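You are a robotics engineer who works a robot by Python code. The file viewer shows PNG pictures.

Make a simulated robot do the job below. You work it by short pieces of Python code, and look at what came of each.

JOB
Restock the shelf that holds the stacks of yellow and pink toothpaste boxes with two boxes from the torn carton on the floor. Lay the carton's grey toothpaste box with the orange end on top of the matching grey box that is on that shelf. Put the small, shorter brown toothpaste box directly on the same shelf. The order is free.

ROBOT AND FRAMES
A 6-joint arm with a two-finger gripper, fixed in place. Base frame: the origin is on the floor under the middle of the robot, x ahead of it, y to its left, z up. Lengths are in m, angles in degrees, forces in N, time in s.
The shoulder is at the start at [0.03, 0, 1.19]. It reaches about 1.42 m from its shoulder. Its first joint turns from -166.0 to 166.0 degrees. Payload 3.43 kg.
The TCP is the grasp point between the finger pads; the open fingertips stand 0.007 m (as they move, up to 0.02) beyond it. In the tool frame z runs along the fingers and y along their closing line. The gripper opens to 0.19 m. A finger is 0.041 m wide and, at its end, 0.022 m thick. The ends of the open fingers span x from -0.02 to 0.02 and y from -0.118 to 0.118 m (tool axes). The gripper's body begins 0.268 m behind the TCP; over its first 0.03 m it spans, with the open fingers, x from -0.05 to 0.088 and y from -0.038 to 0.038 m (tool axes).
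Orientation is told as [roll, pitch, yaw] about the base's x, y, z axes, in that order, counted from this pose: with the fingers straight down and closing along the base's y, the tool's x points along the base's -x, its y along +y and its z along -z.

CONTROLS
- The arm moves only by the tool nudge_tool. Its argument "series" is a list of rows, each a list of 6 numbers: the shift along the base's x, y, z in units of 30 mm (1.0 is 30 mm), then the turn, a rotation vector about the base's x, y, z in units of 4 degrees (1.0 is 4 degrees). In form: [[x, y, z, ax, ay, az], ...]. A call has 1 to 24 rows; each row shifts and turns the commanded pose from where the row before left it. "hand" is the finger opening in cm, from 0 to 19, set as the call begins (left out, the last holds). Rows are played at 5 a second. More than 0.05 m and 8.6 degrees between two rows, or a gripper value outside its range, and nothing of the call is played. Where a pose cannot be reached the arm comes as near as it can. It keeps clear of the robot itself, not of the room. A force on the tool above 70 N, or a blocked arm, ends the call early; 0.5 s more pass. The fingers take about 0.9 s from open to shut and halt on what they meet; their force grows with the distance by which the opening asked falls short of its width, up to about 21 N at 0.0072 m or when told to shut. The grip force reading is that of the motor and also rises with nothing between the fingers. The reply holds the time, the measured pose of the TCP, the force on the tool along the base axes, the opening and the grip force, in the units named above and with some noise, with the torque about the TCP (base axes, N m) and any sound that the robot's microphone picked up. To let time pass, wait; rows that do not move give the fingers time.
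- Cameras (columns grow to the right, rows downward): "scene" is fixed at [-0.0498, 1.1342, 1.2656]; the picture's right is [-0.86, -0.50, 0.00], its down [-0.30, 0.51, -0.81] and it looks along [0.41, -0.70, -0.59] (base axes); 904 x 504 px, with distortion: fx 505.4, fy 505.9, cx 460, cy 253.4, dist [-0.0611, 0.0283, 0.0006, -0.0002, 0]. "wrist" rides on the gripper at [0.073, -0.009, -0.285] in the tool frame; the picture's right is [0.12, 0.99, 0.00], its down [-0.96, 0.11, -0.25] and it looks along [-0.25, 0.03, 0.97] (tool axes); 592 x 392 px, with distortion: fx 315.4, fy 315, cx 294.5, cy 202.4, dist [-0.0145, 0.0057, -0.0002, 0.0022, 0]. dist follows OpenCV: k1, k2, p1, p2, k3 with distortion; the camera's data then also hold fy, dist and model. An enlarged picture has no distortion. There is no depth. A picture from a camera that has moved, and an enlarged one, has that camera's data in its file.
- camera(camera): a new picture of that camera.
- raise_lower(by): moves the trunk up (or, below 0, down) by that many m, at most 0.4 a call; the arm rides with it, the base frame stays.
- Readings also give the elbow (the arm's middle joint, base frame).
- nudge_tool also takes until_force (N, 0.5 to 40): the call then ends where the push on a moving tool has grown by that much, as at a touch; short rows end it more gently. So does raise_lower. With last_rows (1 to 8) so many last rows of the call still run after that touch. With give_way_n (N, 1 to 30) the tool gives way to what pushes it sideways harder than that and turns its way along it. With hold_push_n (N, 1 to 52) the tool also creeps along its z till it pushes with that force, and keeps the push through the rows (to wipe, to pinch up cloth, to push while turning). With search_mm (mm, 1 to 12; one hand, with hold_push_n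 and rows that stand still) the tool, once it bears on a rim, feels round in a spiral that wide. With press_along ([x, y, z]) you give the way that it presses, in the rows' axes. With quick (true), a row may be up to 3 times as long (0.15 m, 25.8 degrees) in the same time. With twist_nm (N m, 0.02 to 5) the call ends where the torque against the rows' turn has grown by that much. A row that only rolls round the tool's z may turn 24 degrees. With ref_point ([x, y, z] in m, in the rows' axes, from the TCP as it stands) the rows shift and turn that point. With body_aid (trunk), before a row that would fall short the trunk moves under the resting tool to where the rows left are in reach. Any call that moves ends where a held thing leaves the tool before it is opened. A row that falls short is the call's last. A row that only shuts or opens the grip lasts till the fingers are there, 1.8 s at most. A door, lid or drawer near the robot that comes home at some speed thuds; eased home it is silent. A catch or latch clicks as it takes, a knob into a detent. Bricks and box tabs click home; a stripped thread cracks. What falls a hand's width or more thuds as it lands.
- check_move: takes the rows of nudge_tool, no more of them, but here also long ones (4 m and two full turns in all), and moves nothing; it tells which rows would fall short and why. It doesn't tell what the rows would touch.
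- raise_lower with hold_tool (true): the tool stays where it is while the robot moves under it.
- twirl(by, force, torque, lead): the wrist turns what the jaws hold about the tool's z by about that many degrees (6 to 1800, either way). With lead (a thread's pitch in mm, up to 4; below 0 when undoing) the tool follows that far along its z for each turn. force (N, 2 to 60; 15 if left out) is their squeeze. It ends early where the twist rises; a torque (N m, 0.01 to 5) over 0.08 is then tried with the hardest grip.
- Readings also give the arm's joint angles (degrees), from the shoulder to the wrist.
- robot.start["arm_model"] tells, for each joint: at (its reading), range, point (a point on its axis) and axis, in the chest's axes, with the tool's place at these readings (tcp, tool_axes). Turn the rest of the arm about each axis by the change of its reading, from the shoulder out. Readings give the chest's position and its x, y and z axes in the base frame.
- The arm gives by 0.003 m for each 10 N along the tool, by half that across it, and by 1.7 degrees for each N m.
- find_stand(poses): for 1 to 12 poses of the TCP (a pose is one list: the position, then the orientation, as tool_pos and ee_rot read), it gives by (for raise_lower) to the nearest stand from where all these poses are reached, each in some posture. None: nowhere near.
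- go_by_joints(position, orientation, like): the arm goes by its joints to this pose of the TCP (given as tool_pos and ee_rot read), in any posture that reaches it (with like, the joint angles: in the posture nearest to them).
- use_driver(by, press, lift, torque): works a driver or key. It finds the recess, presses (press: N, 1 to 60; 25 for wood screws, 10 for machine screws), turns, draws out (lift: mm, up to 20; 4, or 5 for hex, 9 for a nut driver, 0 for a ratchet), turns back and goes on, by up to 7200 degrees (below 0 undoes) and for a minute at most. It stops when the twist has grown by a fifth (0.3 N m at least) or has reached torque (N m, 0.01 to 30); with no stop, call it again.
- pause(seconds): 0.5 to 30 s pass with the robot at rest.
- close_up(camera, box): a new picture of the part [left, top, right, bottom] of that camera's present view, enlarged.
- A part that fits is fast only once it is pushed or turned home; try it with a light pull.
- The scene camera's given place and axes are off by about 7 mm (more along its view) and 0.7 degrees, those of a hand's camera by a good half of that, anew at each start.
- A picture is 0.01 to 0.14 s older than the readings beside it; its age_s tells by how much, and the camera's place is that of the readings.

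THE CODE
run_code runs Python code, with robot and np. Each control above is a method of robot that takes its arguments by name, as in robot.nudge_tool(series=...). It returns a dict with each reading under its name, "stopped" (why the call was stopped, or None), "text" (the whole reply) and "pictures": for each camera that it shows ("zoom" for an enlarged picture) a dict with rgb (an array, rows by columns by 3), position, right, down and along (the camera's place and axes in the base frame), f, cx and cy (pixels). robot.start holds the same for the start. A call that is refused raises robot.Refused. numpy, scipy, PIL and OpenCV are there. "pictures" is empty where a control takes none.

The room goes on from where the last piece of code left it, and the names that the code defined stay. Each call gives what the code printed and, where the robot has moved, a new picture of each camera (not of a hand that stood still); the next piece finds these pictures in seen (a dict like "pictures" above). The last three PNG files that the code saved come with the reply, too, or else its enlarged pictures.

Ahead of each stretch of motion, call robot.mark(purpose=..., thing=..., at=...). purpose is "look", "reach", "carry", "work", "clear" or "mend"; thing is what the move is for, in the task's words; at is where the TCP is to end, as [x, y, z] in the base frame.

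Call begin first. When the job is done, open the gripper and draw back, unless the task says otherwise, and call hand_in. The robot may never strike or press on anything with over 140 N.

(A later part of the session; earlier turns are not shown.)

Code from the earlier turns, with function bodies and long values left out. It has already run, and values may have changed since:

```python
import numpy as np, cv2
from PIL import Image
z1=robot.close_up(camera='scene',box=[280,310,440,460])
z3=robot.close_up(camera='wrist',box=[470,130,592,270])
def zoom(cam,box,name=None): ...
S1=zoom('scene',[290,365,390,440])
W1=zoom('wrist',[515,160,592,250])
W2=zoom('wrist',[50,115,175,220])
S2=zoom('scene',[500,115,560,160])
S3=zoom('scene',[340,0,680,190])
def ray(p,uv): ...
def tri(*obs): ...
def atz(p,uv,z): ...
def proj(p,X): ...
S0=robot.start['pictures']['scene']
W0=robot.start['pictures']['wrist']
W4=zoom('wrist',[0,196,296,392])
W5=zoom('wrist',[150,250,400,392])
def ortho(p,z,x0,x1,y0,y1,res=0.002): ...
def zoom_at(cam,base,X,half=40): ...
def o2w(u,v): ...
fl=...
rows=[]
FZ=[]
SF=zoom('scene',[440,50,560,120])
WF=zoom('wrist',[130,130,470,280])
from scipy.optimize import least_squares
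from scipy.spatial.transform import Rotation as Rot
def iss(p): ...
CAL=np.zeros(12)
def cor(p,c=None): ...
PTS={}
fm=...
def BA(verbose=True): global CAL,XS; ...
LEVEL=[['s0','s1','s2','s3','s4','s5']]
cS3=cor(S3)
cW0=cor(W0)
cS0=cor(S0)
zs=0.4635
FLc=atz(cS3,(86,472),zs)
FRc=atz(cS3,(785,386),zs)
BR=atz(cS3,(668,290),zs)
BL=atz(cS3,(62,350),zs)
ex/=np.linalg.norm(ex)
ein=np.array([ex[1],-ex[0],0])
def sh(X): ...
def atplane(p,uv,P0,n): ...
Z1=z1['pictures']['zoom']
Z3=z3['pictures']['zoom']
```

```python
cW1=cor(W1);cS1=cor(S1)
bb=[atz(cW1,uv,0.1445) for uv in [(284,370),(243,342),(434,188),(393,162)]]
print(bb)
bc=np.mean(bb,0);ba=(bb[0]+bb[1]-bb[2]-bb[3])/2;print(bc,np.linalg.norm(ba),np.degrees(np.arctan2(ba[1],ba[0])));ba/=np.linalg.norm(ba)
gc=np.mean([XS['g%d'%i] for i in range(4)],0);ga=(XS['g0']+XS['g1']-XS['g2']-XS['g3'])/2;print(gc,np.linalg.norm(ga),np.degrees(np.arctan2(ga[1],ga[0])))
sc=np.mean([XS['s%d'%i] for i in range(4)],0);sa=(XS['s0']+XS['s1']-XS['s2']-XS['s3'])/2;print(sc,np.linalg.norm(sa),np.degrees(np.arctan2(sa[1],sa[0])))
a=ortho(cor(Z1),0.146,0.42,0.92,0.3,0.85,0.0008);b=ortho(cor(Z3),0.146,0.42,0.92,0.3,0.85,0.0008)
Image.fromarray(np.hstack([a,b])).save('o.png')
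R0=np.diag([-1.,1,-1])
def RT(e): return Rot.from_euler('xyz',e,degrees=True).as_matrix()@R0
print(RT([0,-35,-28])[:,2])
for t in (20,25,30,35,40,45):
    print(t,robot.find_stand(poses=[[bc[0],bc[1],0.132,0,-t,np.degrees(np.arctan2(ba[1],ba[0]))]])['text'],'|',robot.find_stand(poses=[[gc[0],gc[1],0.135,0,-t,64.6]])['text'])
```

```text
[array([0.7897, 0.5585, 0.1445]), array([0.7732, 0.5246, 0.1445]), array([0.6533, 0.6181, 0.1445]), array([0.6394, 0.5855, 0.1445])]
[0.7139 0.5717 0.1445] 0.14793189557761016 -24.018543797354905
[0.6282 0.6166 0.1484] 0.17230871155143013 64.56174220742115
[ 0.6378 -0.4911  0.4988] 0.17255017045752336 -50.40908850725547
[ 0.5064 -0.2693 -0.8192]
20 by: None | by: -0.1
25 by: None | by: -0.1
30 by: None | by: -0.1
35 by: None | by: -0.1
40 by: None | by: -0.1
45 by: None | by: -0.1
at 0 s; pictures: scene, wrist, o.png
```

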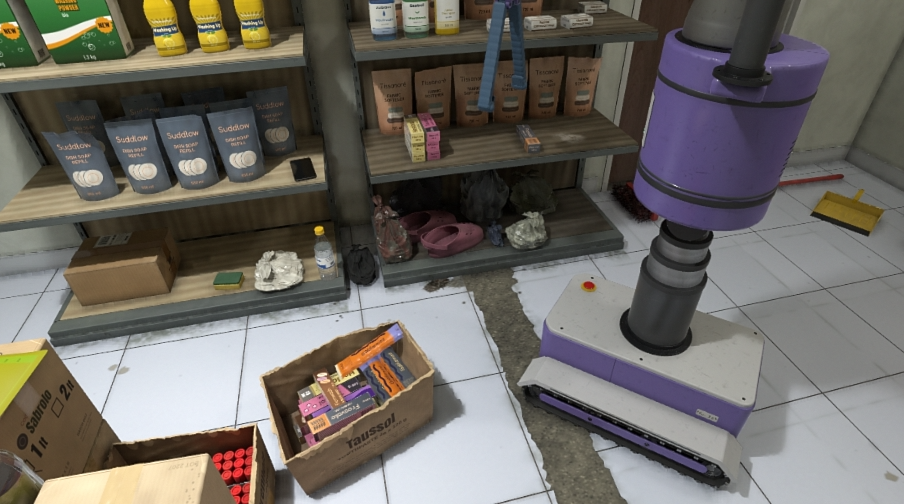

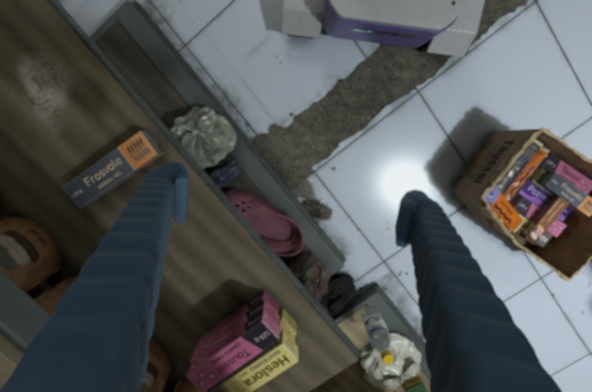

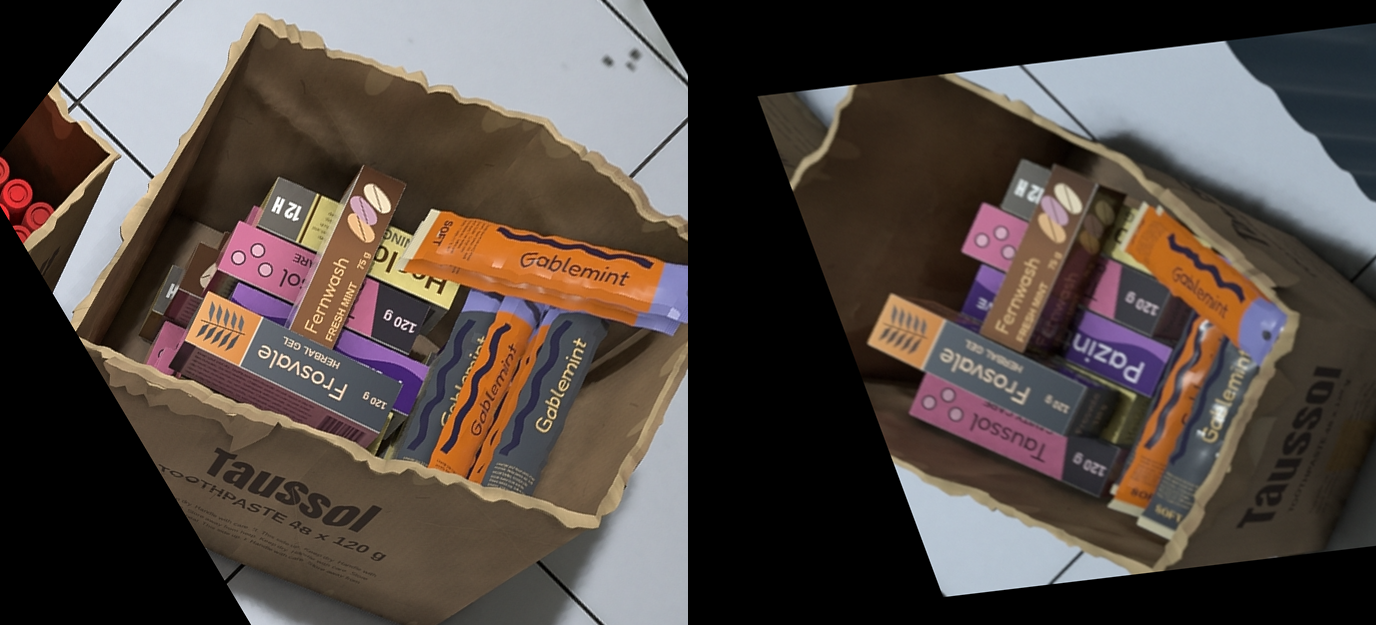

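```python
def eul(R): return Rot.from_matrix(R@R0.T).as_euler('xyz',degrees=True)
def Rg(yaw,tilt,side=0):
    return Rot.from_euler('z',yaw,degrees=True).as_matrix()@Rot.from_euler('x',side,degrees=True).as_matrix()@Rot.from_euler('y',-tilt,degrees=True).as_matrix()@R0
SH=np.array([0.0306,-0.001,1.1912-0.167])
for off in (0,0.02,0.035):
  for side in (0,3,6,10):
    out=[]
    for t in (25,30,35,40):
        R=Rg(-24,t,side);P=bc-off*ba;P[2]=0.133
        d=np.linalg.norm(P-0.415*R[:,2]-SH)
        out.append((t,round(d,3),robot.find_stand(poses=[list(map(float,P))+list(map(float,eul(R)))])['text']))
    print(off,side,out)
```

```text
0 0 [(25, np.float64(0.977), 'by: None'), (30, np.float64(0.979), 'by: None'), (35, np.float64(0.984), 'by: None'), (40, np.float64(0.993), 'by: None')]
0 3 [(25, np.float64(0.961), 'by: None'), (30, np.float64(0.964), 'by: None'), (35, np.float64(0.97), 'by: None'), (40, np.float64(0.98), 'by: None')]
0 6 [(25, np.float64(0.946), 'by: None'), (30, np.float64(0.95), 'by: None'), (35, np.float64(0.957), 'by: None'), (40, np.float64(0.967), 'by: None')]
0 10 [(25, np.float64(0.927), 'by: None'), (30, np.float64(0.932), 'by: None'), (35, np.float64(0.94), 'by: None'), (40, np.float64(0.952), 'by: None')]
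0.02 0 [(25, np.float64(0.972), 'by: None'), (30, np.float64(0.975), 'by: None'), (35, np.float64(0.982), 'by: None'), (40, np.float64(0.991), 'by: None')]
0.02 3 [(25, np.float64(0.956), 'by: None'), (30, np.float64(0.96), 'by: None'), (35, np.float64(0.967), 'by: None'), (40, np.float64(0.977), 'by: None')]
0.02 6 [(25, np.float64(0.941), 'by: None'), (30, np.float64(0.946), 'by: None'), (35, np.float64(0.954), 'by: None'), (40, np.float64(0.965), 'by: None')]
0.02 10 [(25, np.float64(0.922), 'by: None'), (30, np.float64(0.928), 'by: None'), (35, np.float64(0.937), 'by: None'), (40, np.float64(0.949), 'by: None')]
0.035 0 [(25, np.float64(0.969), 'by: None'), (30, np.float64(0.973), 'by: None'), (35, np.float64(0.98), 'by: None'), (40, np.float64(0.989), 'by: None')]
0.035 3 [(25, np.float64(0.954), 'by: None'), (30, np.float64(0.958), 'by: None'), (35, np.float64(0.965), 'by: None'), (40, np.float64(0.976), 'by: None')]
0.035 6 [(25, np.float64(0.938), 'by: None'), (30, np.float64(0.943), 'by: None'), (35, np.float64(0.952), 'by: None'), (40, np.float64(0.963), 'by: None')]
0.035 10 [(25, np.float64(0.919), 'by: None'), (30, np.float64(0.925), 'by: None'), (35, np.float64(0.935), 'by: None'), (40, np.float64(0.948), 'by: None')]
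at 0 s; pictures: scene, wrist
```

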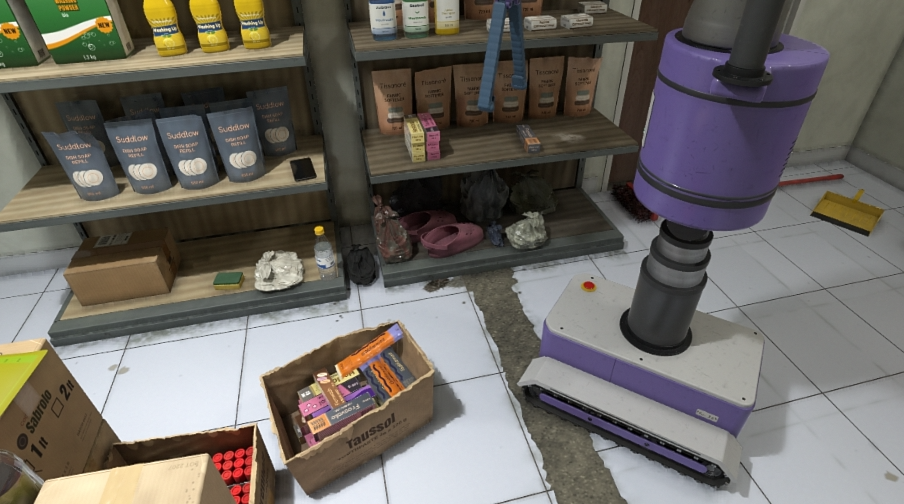

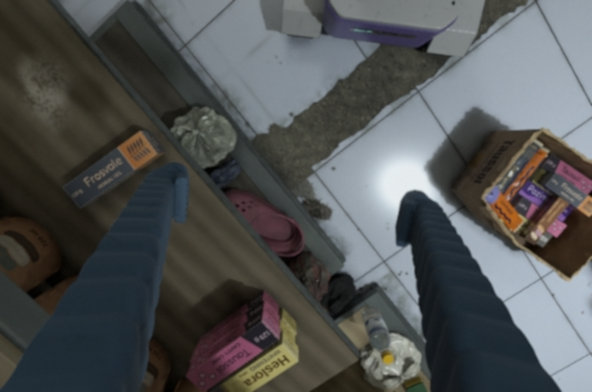

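```python
P0=np.array(robot.start['tool_pos']);Rc=RT(robot.start['ee_rot'])
def row(Pa,Ra,Pb,Rb):
    return [float(x) for x in list((np.array(Pb)-Pa)/0.03)+list(Rot.from_matrix(Rb@Ra.T).as_rotvec(degrees=True)/4)]
for t in (25,30,35,40):
    P=bc.copy();P[2]=0.13+0.165;R=Rg(-24,t)
    Pm=P+[0,0,0.15]
    r=robot.check_move(series=[row(P0,Rc,Pm,R),row(Pm,R,P,R)])
    print(t,r['text'])
```

```text
25 would fall short: row 1 (row 1: the arm can't take that pose from this posture; short by 0.644 m and 28.0 degrees; another posture of the arm reaches the last pose; with body_aid the robot looks for a place from which the rows are in reach)
30 would fall short: row 1 (row 1: the arm can't take that pose from this posture; short by 0.668 m and 31.0 degrees; another posture of the arm reaches the last pose; with body_aid the robot looks for a place from which the rows are in reach)
35 would fall short: row 1 (row 1: the arm can't take that pose from this posture; short by 0.69 m and 36.0 degrees; another posture of the arm reaches the last pose; with body_aid the robot looks for a place from which the rows are in reach)
40 would fall short: row 1 (row 1: the arm can't take that pose from this posture; short by 0.702 m and 40.0 degrees; another posture of the arm reaches the last pose; with body_aid the robot looks for a place from which the rows are in reach)
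at 0 s; pictures: scene, wrist
```

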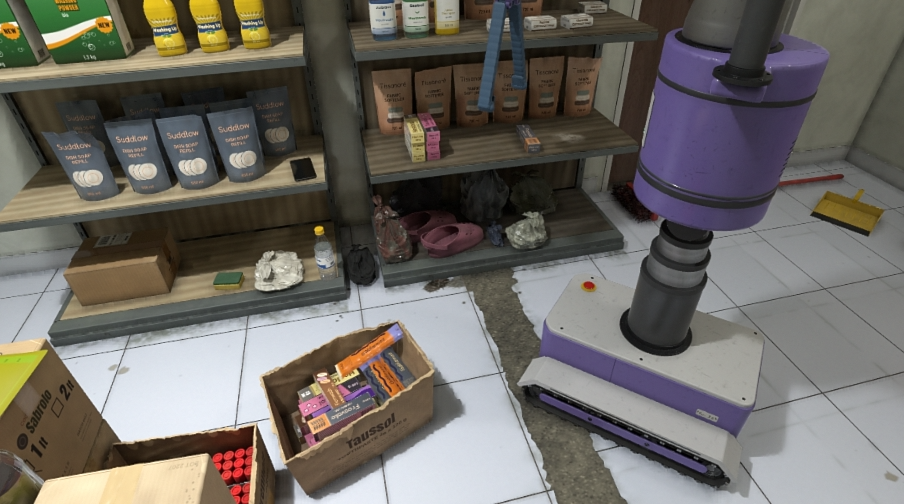

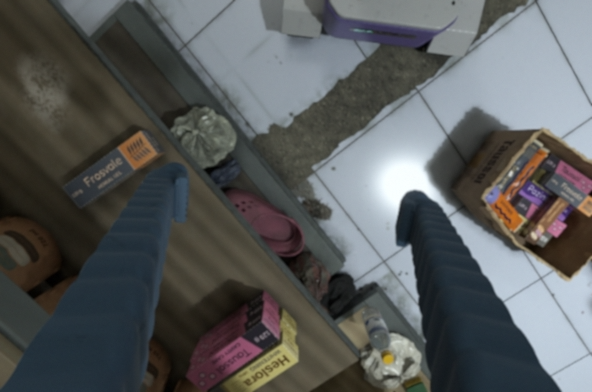

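```python
AM=robot.start['arm_model'];QA=np.array(AM['at']);CH0=np.array(robot.start['chest position']);CA=np.array(robot.start['chest axes']).T
def fk(q,dz=0,links=False):
    R=np.eye(3);t=np.zeros(3);pts=[]
    for i in range(7):
        p=np.array(AM['point'][i]);a=np.array(AM['axis'][i]);pts.append(R@p+t)
        if np.linalg.norm(a)<.5: continue
        Ri=Rot.from_rotvec(a/np.linalg.norm(a)*np.radians(q[i]-QA[i])).as_matrix()
        t=t+R@(p-Ri@p);R=R@Ri
    o=CH0+[0,0,dz]
    P=CA@(R@np.array(AM['tcp'])+t)+o;Rt=CA@R@np.array(AM['tool_axes']).T
    if links: return P,Rt,[CA@p+o for p in pts]
    return P,Rt
IDX=[0,1,3,4,5,6]
def ik(P,R,q0,dz=0):
    def f(x):
        q=np.zeros(7);q[IDX]=x;p,r=fk(q,dz)
        return np.r_[(p-P)*3,Rot.from_matrix(r@R.T).as_rotvec()]
    s=least_squares(f,np.array(q0,float)[IDX]);q=np.zeros(7);q[IDX]=s.x
    return q,s.cost
def sh2w(a,d,z): X=FRc+a*ex+d*ein;X[2]=z;return X
DZ=-0.165
keys={'bpick':(np.r_[bc[:2],0.132],Rg(-24,35)),'bplace':(sh2w(0.58,0.11,0.485),Rg(-44.4,35)),'gpick':(np.r_[gc[:2],0.135],Rg(64.6,40)),'gplace':(np.r_[sc[:2],0.52],Rg(-50.4,40))}
np.set_printoptions(precision=4,suppress=True,linewidth=150)
for k,(P,R) in keys.items():
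    for up in (0,0.17):
      PP=P+([0,0,up] if 'pick' in k else -ein*up+[0,0,up/4])
      q,c=ik(PP,R,[-np.degrees(np.arctan2(P[1],P[0])),80,0,60,20,40,0],DZ)
      q[4:]=(q[4:]+180)%360-180
      q2=q.copy();q2[4]+=180;q2[6]+=180;q2[5]*=-1;q2[4:]=(q2[4:]+180)%360-180
      print(k,up,q.round(1),q2[4:].round(1),round(c,8),'elbow',sh(fk(q,DZ,True)[2][3]))
```

```text
bpick 0 [-55.2 110.3   0.   32.3 126.2 -44.3 -58.7] [-53.8  44.3 121.3] 0.0 elbow [ 0.8349 -0.7479  0.7862]
bpick 0.17 [-55.2  88.3   0.   63.2 117.7 -39.5 -47.4] [-62.3  39.5 132.6] 0.0 elbow [ 0.8862 -0.7566  0.9983]
bplace 0 [ 18.8  62.2   0.  114.9  27.6 -32.5  -2.3] [-152.4   32.5  177.7] 0.0 elbow [ 0.5511 -0.1878  1.2521]
bplace 0.17 [  9.2  57.4   0.  136.6  26.9 -47.   11. ] [-153.1   47.  -169. ] 0.0 elbow [ 0.6144 -0.2492  1.2955]
gpick 0 [-37.9 100.2   0.   77.8 -27.8 -38.2   1.4] [ 152.2   38.2 -178.6] 0.0 elbow [ 0.8714 -0.5879  0.881 ]
gpick 0.17 [-37.9  82.8   0.   97.7 -26.4 -40.4  -0.3] [153.6  40.4 179.7] 0.0 elbow [ 0.8893 -0.5855  1.0531]
gplace 0 [ 33.1  60.2   0.  125.2  15.7 -45.2   2.3] [-164.3   45.2 -177.7] 0.0 elbow [ 0.4254 -0.1541  1.2701]
gplace 0.17 [ 27.7  58.6   0.  148.2  15.9 -65.4  11.1] [-164.1   65.4 -168.9] 0.0 elbow [ 0.4707 -0.1726  1.2844]
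at 0 s; pictures: none, as the robot has not moved
```

```python
def body_pts(P,R,op=0.19):
    w=op/2+0.024
    L=[(x,y,0.02) for x in(-.02,.02) for y in(-w,w)]+[(x,y,z) for x in(-.06,.1) for y in(-.06,.06) for z in (-.268,-.33)]+[(x,y,-.45) for x in(-.06,.06) for y in(-.06,.06)]
    return np.array([P+R@np.array(l) for l in L])
Rb=Rg(-24,35)
Pg=np.r_[bc[:2],0.144]-0.008*ba
Ppre=Pg-0.08*Rb[:,2]+[0,0,0.075];print(Ppre)
qpre,c=ik(Ppre,Rb,[-55,88,0,63,118,-40,-47],DZ);print(qpre,c)
for s in np.linspace(0,1,11):
    q=QA+(qpre-QA)*s;P,R=fk(q,DZ);B=body_pts(P,R)
    print(round(s,1),P,eul(R).round(0),'max depth',max(sh(b)[1] for b in B).round(3),'minz',B[:,2].min().round(3))
```

```text
[0.6647 0.5936 0.2845]
[-58.9196  89.5142   0.      63.2021 118.7935 -40.5012 -44.4528] 1.5198501360208096e-18
0.0 [ 0.5975 -0.1814  0.5739] [ 0. -0.  0.] max depth -0.033 minz 0.554
0.1 [ 0.7032 -0.1051  0.5459] [ 1. -7. -1.] max depth -0.01 minz 0.522
0.2 [ 0.7925 -0.0204  0.5219] [  2. -14.  -3.] max depth -0.006 minz 0.494
0.3 [0.8618 0.0697 0.5002] [  3. -20.  -5.] max depth -0.021 minz 0.469
0.4 [0.9081 0.1622 0.4791] [  4. -25.  -8.] max depth -0.055 minz 0.446
0.5 [0.9297 0.2537 0.4565] [  4. -29. -11.] max depth -0.107 minz 0.421
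0.6 [0.9257 0.341  0.431 ] [  5. -33. -14.] max depth -0.174 minz 0.395
0.7 [0.8961 0.4212 0.4011] [  5. -35. -17.] max depth -0.256 minz 0.365
0.8 [0.8417 0.4915 0.3665] [  5. -36. -20.] max depth -0.349 minz 0.331
0.9 [0.7638 0.5497 0.3273] [  3. -36. -23.] max depth -0.45 minz 0.295
1.0 [0.6647 0.5936 0.2845] [  0. -35. -24.] max depth -0.557 minz 0.257
at 0 s; pictures: none, as the robot has not moved
```

```python
def ease(n,a=0.18):
    t=(np.arange(n)+.5)/n;v=np.minimum(1,np.minimum(t,1-t)/a+0.1);return np.cumsum(v)/v.sum()
def rows_of(P,R,poses):
    out=[]
    for p,r in poses: out.append(row(P,R,p,r));P,R=np.array(p),r
    return out
def lim(rows):
    a=np.array(rows);return round(np.linalg.norm(a[:,:3],axis=1).max()*.03,4),round(np.linalg.norm(a[:,3:],axis=1).max()*4,2)
Pend=Ppre+[0,0,-DZ]
poses=[];q=QA.copy()
for s in ease(22):
    Pt=P0+(Pend-P0)*s;qw=QA+(qpre-QA)*s
    def f(x):
        qq=qw.copy();qq[[0,1,3]]=x;return fk(qq)[0]-Pt
    x=least_squares(f,q[[0,1,3]]).x;q=qw.copy();q[[0,1,3]]=x
    P,R=fk(q);R=Rot.from_matrix(R).as_matrix();poses.append((P,R));print(q.round(0),P,eul(R).round(1),max(sh(b)[1] for b in body_pts(P,R)).round(3))
rows1=rows_of(P0,Rc,poses);print(lim(rows1))
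print(robot.check_move(series=rows1+[row(Pend,Rb,Pg+[0,0,-DZ-0.005],Rb)])['text'])
```

```text
[ 17.  46.   0. 119.   1.  14. -18.] [ 0.5984 -0.1702  0.7337] [ 0.3 -0.1 -0.2] -0.04
[ 15.  47.   0. 120.   4.  13. -19.] [ 0.6001 -0.1506  0.7264] [ 0.9 -0.4 -1. ] -0.054
[ 13.  48.   0. 121.   9.  11. -20.] [ 0.6027 -0.1206  0.7153] [ 1.6 -0.9 -2.2] -0.074
[  9.  49.   0. 122.  15.   8. -21.] [ 0.6062 -0.0802  0.7002] [ 1.9 -1.6 -3.3] -0.101
[  5.  50.   0. 123.  22.   5. -23.] [ 0.6098 -0.0392  0.685 ] [ 1.8 -2.3 -4. ] -0.128
[  0.  52.   0. 123.  28.   2. -24.] [0.6133 0.0019 0.6697] [ 1.2 -3.2 -4.3] -0.154
[ -5.  53.   0. 123.  34.  -1. -25.] [0.6169 0.0429 0.6544] [ 0.2 -4.4 -4.1] -0.18
[-10.  55.   0. 122.  40.  -4. -27.] [0.6205 0.0839 0.6392] [-1.2 -5.8 -3.7] -0.205
[-15.  57.   0. 121.  47.  -7. -28.] [0.624  0.125  0.6239] [-2.7 -7.5 -3.1] -0.23
[-21.  59.   0. 120.  53. -10. -30.] [0.6276 0.166  0.6086] [-4.4 -9.6 -2.3] -0.255
[-26.  61.   0. 118.  59. -13. -31.] [0.6311 0.207  0.5934] [ -6.1 -11.9  -1.6] -0.281
[-31.  64.   0. 115.  66. -16. -32.] [0.6347 0.2481 0.5781] [ -7.6 -14.6  -1. ] -0.307
[-36.  66.   0. 111.  72. -19. -34.] [0.6383 0.2891 0.5628] [ -9.  -17.4  -0.8] -0.333
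[-41.  69.   0. 107.  78. -22. -35.] [0.6418 0.3301 0.5476] [-10.1 -20.4  -1. ] -0.36
[-45.  71.   0. 103.  85. -25. -37.] [0.6454 0.3712 0.5323] [-10.7 -23.5  -1.9] -0.389
[-49.  74.   0.  97.  91. -27. -38.] [0.6489 0.4122 0.517 ] [-10.7 -26.5  -3.6] -0.417
[-52.  78.   0.  91.  97. -30. -40.] [0.6525 0.4532 0.5018] [ -9.9 -29.4  -6.3] -0.447
[-55.  81.   0.  84. 104. -33. -41.] [0.6561 0.4943 0.4865] [ -8.2 -32.  -10.1] -0.478
[-57.  84.   0.  76. 110. -36. -42.] [0.6596 0.5346 0.4715] [ -5.5 -33.9 -15. ] -0.509
[-58.  87.   0.  70. 114. -38. -43.] [0.6622 0.5647 0.4603] [ -2.9 -34.7 -19.3] -0.533
[-59.  89.   0.  65. 117. -40. -44.] [0.6639 0.5843 0.453 ] [ -1.  -35.  -22.5] -0.55
[-59.  90.   0.  63. 119. -41. -44.] [0.6647 0.5936 0.4495] [ -0. -35. -24.] -0.557
(np.float64(0.0439), np.float64(4.53))
every row is in reach
at 0 s; pictures: scene, wrist
```

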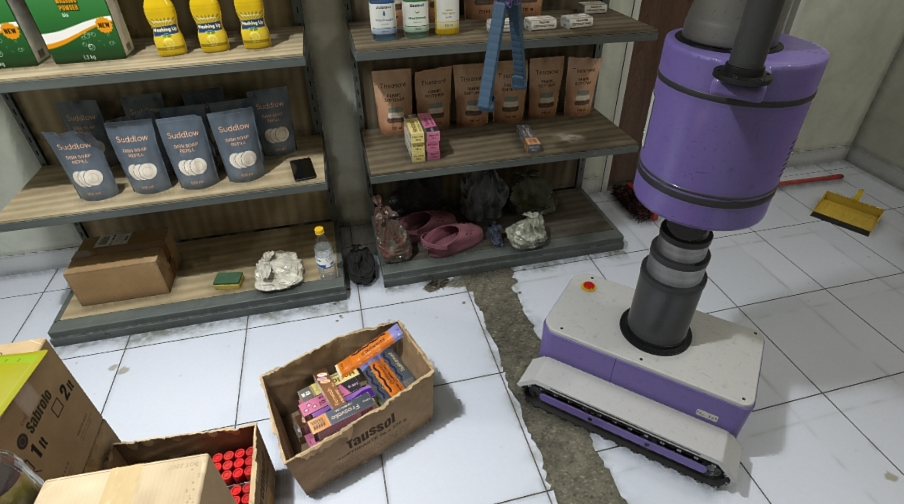

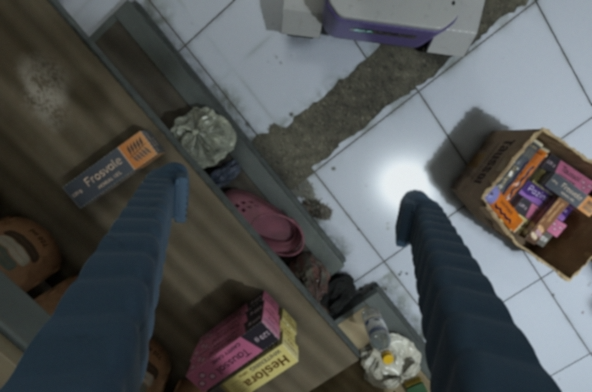

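```python
robot.mark(purpose='reach',thing='small brown toothpaste box',at=[float(x) for x in Pg])
r=robot.nudge_tool(series=rows1,hand=5.8);print(r['text'])
CP,CR=poses[-1]
WA=robot.camera(camera='wrist')['pictures']['wrist']
WAz=zoom_at('wrist',cor(WA),(bc+gc)/2+[0.02,0,0],95)
Image.fromarray(WAz['rgb']).resize((1184,786),Image.LANCZOS).save('a.png')
if r['stopped'] is None and np.linalg.norm(np.array(r['tool_pos'])-CP)<0.01:
    r=robot.raise_lower(by=max(DZ,r['trunk travel left (down, up)'][0]));print(r['text'])
```

```text
time_s: 5.5
tool_pos: [0.6645, 0.5914, 0.4507]
ee_rot: [0.0, -35.1, -23.7]
wrist_force: [0.4, 0.7, 0.5]
moment: [0.05, 0.02, 0.0]
opening: 0.0578
grip_force: 0.1
joint angles: [-58.8, 89.0, 0.0, 64.2, 117.9, -40.2, -43.7]
elbow: [0.3234, 0.4888, 1.1535]
joints allow a turn about the tool's z of: [210.0, -130.0]
trunk travel left (down, up): [-0.167, 0.273]
chest position: [0.0013, -0.0011, 1.1897]
chest axes: [[1.0, 0.0002, -0.0006], [-0.0002, 1.0, -0.0001], [0.0006, 0.0001, 1.0]]
time_s: 8.2
tool_pos: [0.6665, 0.5927, 0.2855]
ee_rot: [-0.1, -35.1, -23.7]
wrist_force: [0.1, 0.5, 0.6]
moment: [-0.02, -0.02, 0.02]
opening: 0.0578
grip_force: 0.1
joint angles: [-58.8, 89.2, 0.0, 63.9, 117.9, -40.3, -43.8]
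elbow: [0.325, 0.4882, 0.9915]
trunk travel left (down, up): [-0.002, 0.438]
chest position: [0.001, 0.0009, 1.0252]
chest axes: [[1.0, 0.0, -0.0008], [0.0, 1.0, -0.0003], [0.0008, 0.0003, 1.0]]
at 8 s; pictures: scene, wrist, a.png
```

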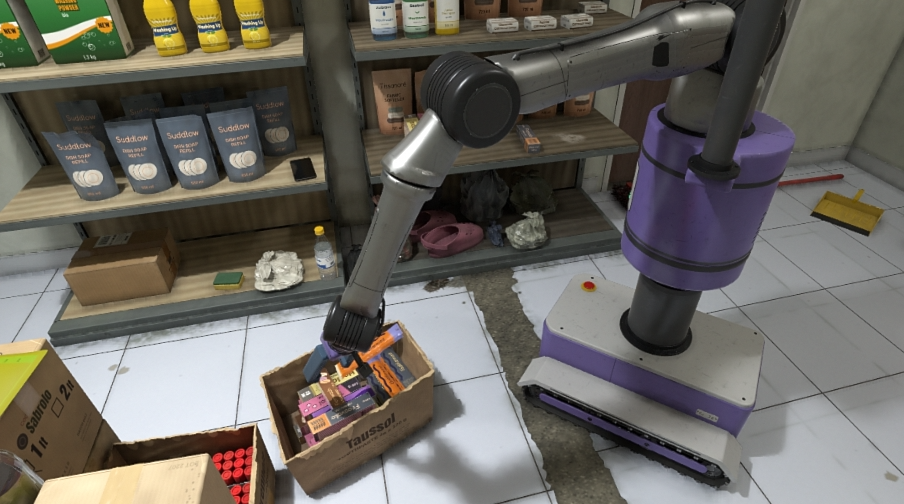

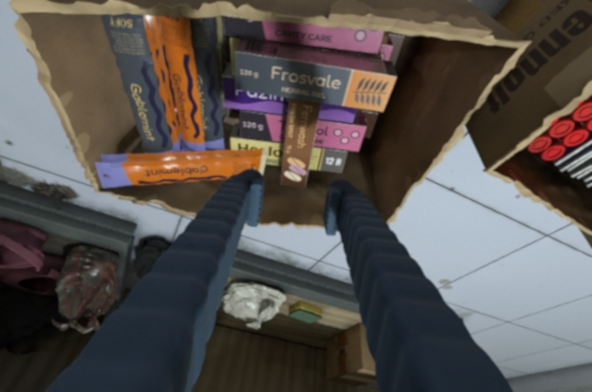

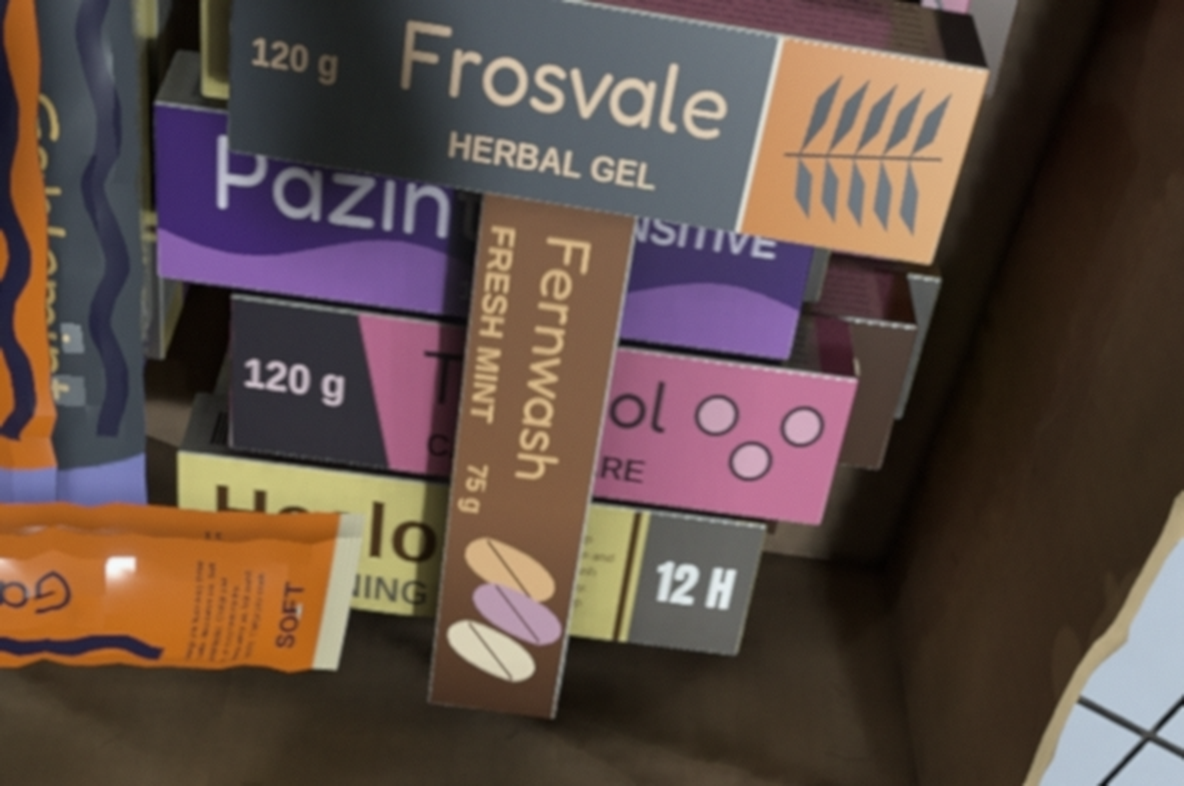

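```python
WB=seen['wrist']
WBz=zoom('wrist',[205,45,425,195])
def show(p,name='a.png',pts=(),k=2):
    im=cv2.resize(p['rgb'],None,fx=k,fy=k,interpolation=cv2.INTER_LANCZOS4).copy()
    for X in pts:
        u,v=(proj(cor(p),X)+.5)*k-.5;cv2.drawMarker(im,(int(round(u)),int(round(v))),(0,255,0),cv2.MARKER_CROSS,8,1)
    Image.fromarray(im).save(name)
show(WBz,'a.png')
show(WBz,'b.png',[XS[n] for n in ['g0','g1','g2','g3','b0','b1']])
```

```text
at 8 s; pictures: a.png, b.png
```

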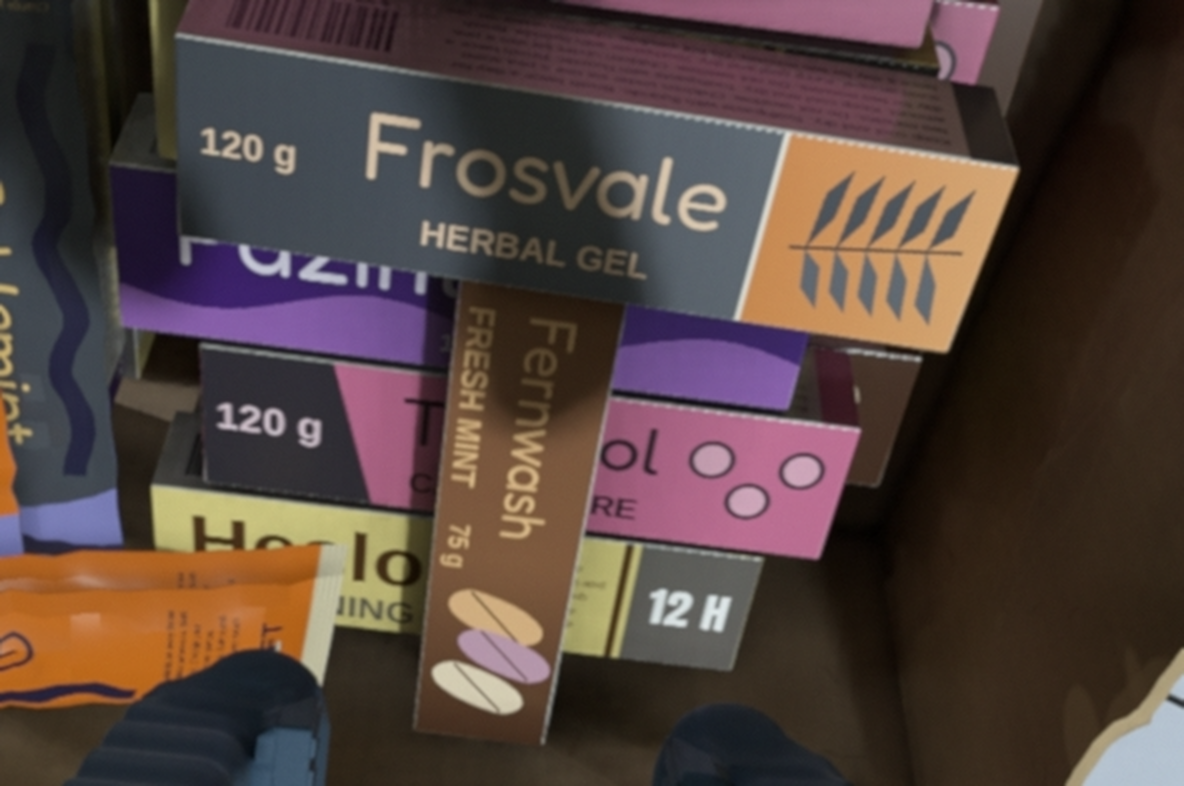

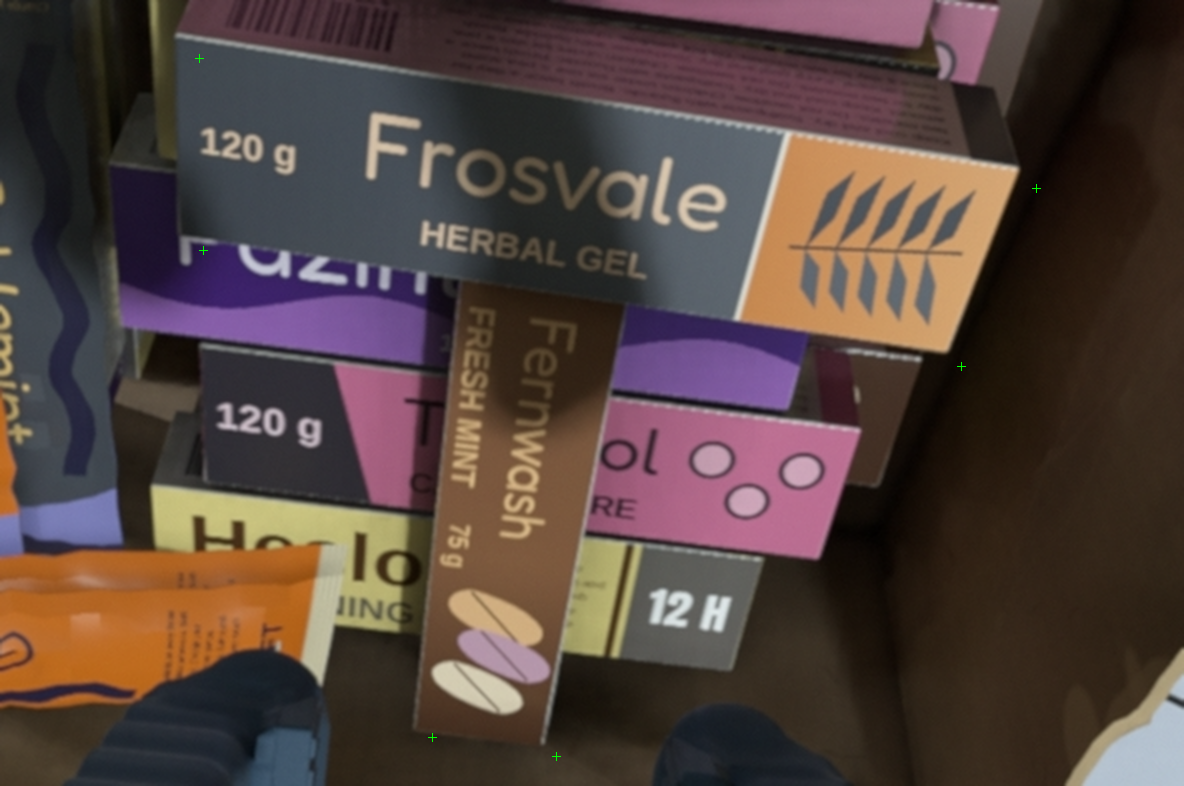

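```python
def h(u,v): return ((u+.5)/2-.5,(v+.5)/2-.5)
def add(n,p,uv):
    PTS.setdefault(n,([],[]))[0].append((p,uv))
for n,uv in dict(g0=(948,351),g1=(1018,168),g2=(182,235),g3=(177,35),b0=(545,743),b1=(416,728),p0=(859,428),p1=(819,558),p2=(201,344),y0=(732,669),t0=(346,545),v0=(790,409),v1=(111,166)).items(): add(n,WBz,h(*uv))
for n,uv in dict(g0=(932,263),g1=(988,69),g2=(229,151),b0=(554,718),b1=(430,701),p0=(857,377),p1=(820,524),p2=(232,295),y0=(737,654),t0=(365,513),v0=(789,360),v1=(156,103),t1=(337,670)).items(): add(n,WAz,h(*uv))
for n,uv in dict(p0=(212,349),p1=(175,273),y0=(169,180),p2=(603,149),t0=(461,96),t1=(421,6),v0=(265,327)).items(): add(n,S1,uv)
for n,uv in dict(p0=(423,286),p1=(381,337),y0=(321,379),v1=(255,90)).items(): add(n,W1,uv)
BA()
```

```text
cost 14.214631727459272 n 84
scene [-0.5872 -0.5917 -0.5803] [-0.0014  0.0028  0.0009] wrist [ 0.3954 -0.1797  0.0416] [-0.0031  0.0008  0.0025]
f0 [ 0.9484  0.1719 -0.0003] [0.002  0.0022 0.0009] [[0.1, -1.7], [0.5, -0.2]]
f1 [0.3819 0.1702 0.0003] [0.0021 0.0024 0.0009] [[-1.0, 1.1], [-0.5, -0.3]]
f2 [ 0.6474 -0.0514  0.0001] [0.0019 0.0022 0.0009] [[0.2, 0.5], [-0.1, 0.1]]
f3 [ 0.4956 -0.2073  0.0003] [0.002  0.0022 0.0009] [[-0.7, 1.6], [-0.5, -0.1]]
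f4 [0.0977 0.4532 0.0002] [0.0024 0.0026 0.0009] [[1.2, 0.5], [-0.1, 0.6]]
f5 [ 0.9908  0.2356 -0.0006] [0.002  0.0022 0.0009] [[0.9, -2.4], [1.0, 0.1]]
g0 [0.6801 0.6823 0.146 ] [0.002  0.0021 0.0014] [[-1.2, 1.1], [0.6, 1.3], [-0.5, -0.3], [-0.4, -0.2]]
g1 [0.6406 0.7008 0.1465] [0.002  0.0021 0.0014] [[0.4, 0.3], [0.1, -0.6], [-0.3, -0.2], [0.5, 0.6]]
g2 [0.6055 0.5271 0.1474] [0.0018 0.0022 0.0013] [[1.0, -0.9], [-0.2, 0.4], [-0.3, 0.5], [0.7, -0.8]]
g3 [0.5672 0.5445 0.1445] [0.0018 0.0022 0.0013] [[1.5, 2.0], [0.1, -0.5], [0.1, 0.6]]
b0 [0.7844 0.5556 0.1414] [0.0019 0.0021 0.0013] [[-1.3, 1.2], [-0.2, -0.2], [-0.5, 1.0], [0.2, -0.8]]
b1 [0.7683 0.5216 0.142 ] [0.0019 0.0021 0.0013] [[0.9, -1.8], [-0.3, 0.3], [0.2, 0.4], [0.3, -0.9]]
s0 [ 0.7075 -0.5425  0.4992] [0.0017 0.0023 0.0024] [[0.1, -0.7], [0.0, -0.0]]
s1 [ 0.674  -0.5707  0.4993] [0.0017 0.0024 0.0024] [[0.1, 0.4], [-0.0, 0.0]]
s2 [ 0.5977 -0.4109  0.4992] [0.0015 0.002  0.0023] [[1.9, -0.9], [0.1, 0.2]]
s3 [ 0.5644 -0.4378  0.4993] [0.0015 0.0021 0.0023] [[-0.2, 0.2], [-0.0, -0.0]]
s4 [ 0.6285 -0.4479  0.4993] [0.0016 0.0021 0.0023] [[1.5, 0.2], [0.1, 0.2]]
s5 [ 0.5953 -0.4753  0.4994] [0.0016 0.0022 0.0023] [[0.3, 1.0], [-0.0, 0.1]]
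s6 [ 0.5983 -0.4115  0.4638] [0.0016 0.0021 0.0027] [[-2.3, -0.1], [-0.1, -0.3]]
pad [ 0.5969 -0.271   0.7724] [0.0012 0.0019 0.0021] [[-3.8, 0.2], [-0.4, -0.3]]
p0 [0.7216 0.6594 0.11  ] [0.002  0.0021 0.0014] [[0.7, -0.1], [0.1, 0.2], [1.9, -1.3], [-0.4, -0.3]]
p1 [0.7614 0.6418 0.1108] [0.002  0.0021 0.0014] [[0.1, 0.2], [0.1, -0.5], [-0.7, -1.3], [-0.2, -0.2]]
p2 [0.6519 0.5013 0.1086] [0.0027 0.0027 0.0041] [[0.0, 0.1], [0.3, 0.1], [1.5, -0.0]]
y0 [0.7972 0.6096 0.111 ] [0.002  0.0021 0.0014] [[0.1, 0.5], [0.2, -0.8], [0.2, -0.9], [-0.3, 0.2]]
t0 [0.7193 0.5155 0.1146] [0.0032 0.0026 0.0041] [[-0.0, 0.3], [-0.3, -0.2], [-1.0, 0.9]]
v0 [0.7106 0.6427 0.1111] [0.0026 0.0021 0.003 ] [[-0.6, 0.7], [0.2, -0.8], [-1.5, 0.8]]
v1 [0.6011 0.5026 0.1105] [0.0018 0.0022 0.0014] [[-0.3, -0.2], [0.5, 0.5], [-0.0, -0.5]]
t1 [0.762  0.4914 0.1235] [0.005  0.0037 0.0074] [[-0.1, -0.1], [-0.4, -0.1]]
at 8 s; pictures: none, as the robot has not moved
```

```python
c=cor(WBz)
n0=atz(c,h(625,305),0.142);n1=atz(c,h(461,281),0.142)
far=(XS['b0']+XS['b1'])/2;near=(n0+n1)/2;ba=far-near;ba[2]=0;ba/=np.linalg.norm(ba);byaw=np.degrees(np.arctan2(ba[1],ba[0]));bl=np.array([-ba[1],ba[0],0])
print(byaw,np.linalg.norm(n0-n1),np.linalg.norm(XS['b0']-XS['b1']))
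nn=(atz(cor(W1),(434,188),.142)+atz(cor(W1),(393,162),.142))/2;Lb=(far-nn)@ba;print(Lb)
bc=far-ba*Lb/2;print(bc)
for n in ['t0','t1','g0','g2','p0','p1','p2']: d=XS[n]-bc;print(n,round(d@ba,4),round(d@bl,4),XS[n][2].round(4))
WBf=zoom('wrist',[215,150,385,262]);Pm=np.array(r['tool_pos']);Rm=RT(r['ee_rot'])
show(WBf,'a.png',[Pm+Rm@np.array([x,y,z]) for x in(-.02,0,.02) for y in(-.029,.029) for z in(-.02,.02)]+[Pm])
SG=zoom('scene',[290,300,420,400]);show(SG,'b.png',[Pm+Rm@np.array([x,y,z]) for x in(-.02,.02) for y in(-.029,.029) for z in(.02,)],1)
```

```text
-24.15225658334303 0.03737117882045835 0.03767436573296273
0.14774778385775375
[0.709  0.5688 0.1417]
t0 0.0312 -0.0445 0.1146
t1 0.08 -0.049 0.1235
g0 -0.0728 0.0917 0.146
g2 -0.0773 -0.0804 0.1474
p0 -0.0255 0.0878 0.11
p1 0.0179 0.0881 0.1108
p2 -0.0244 -0.0849 0.1086
at 8 s; pictures: a.png, b.png
```

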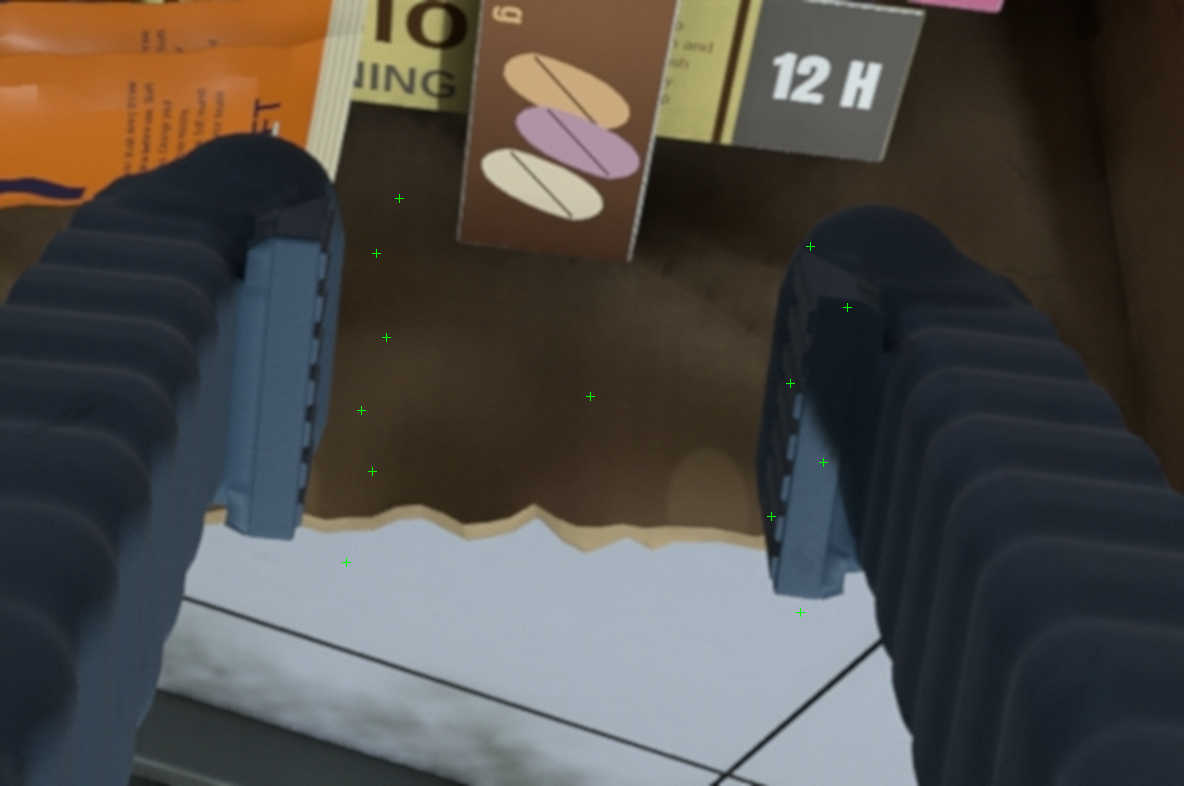

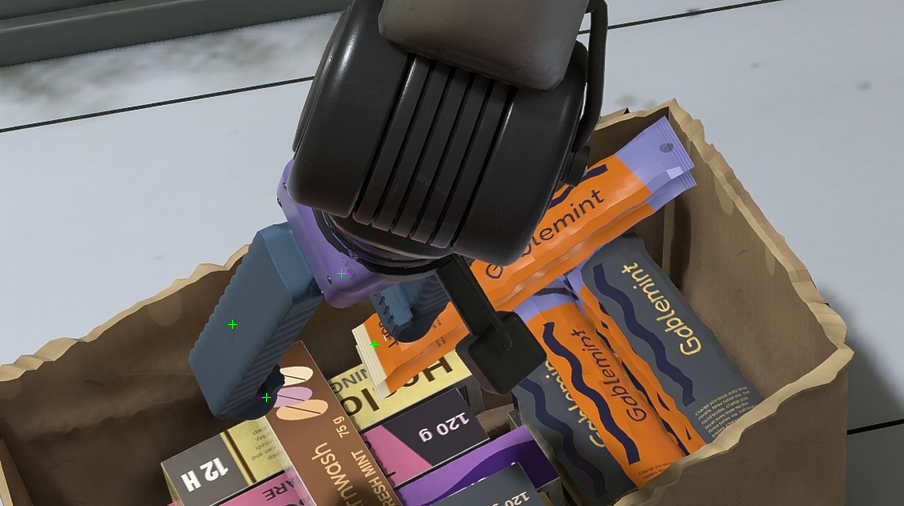

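```python
WL=zoom('wrist',[225,175,300,228]);WR=zoom('wrist',[295,183,370,238]);SG2=zoom('scene',[310,335,365,378])
show(WL,'a.png');show(WR,'b.png');show(SG2,'c.png',[Pm+Rm@np.array([x,y,z]) for x in(-.02,.02) for y in(-.029,.029) for z in(.02,-.02)],1)
```

```text
at 8 s; pictures: a.png, b.png, c.png
```

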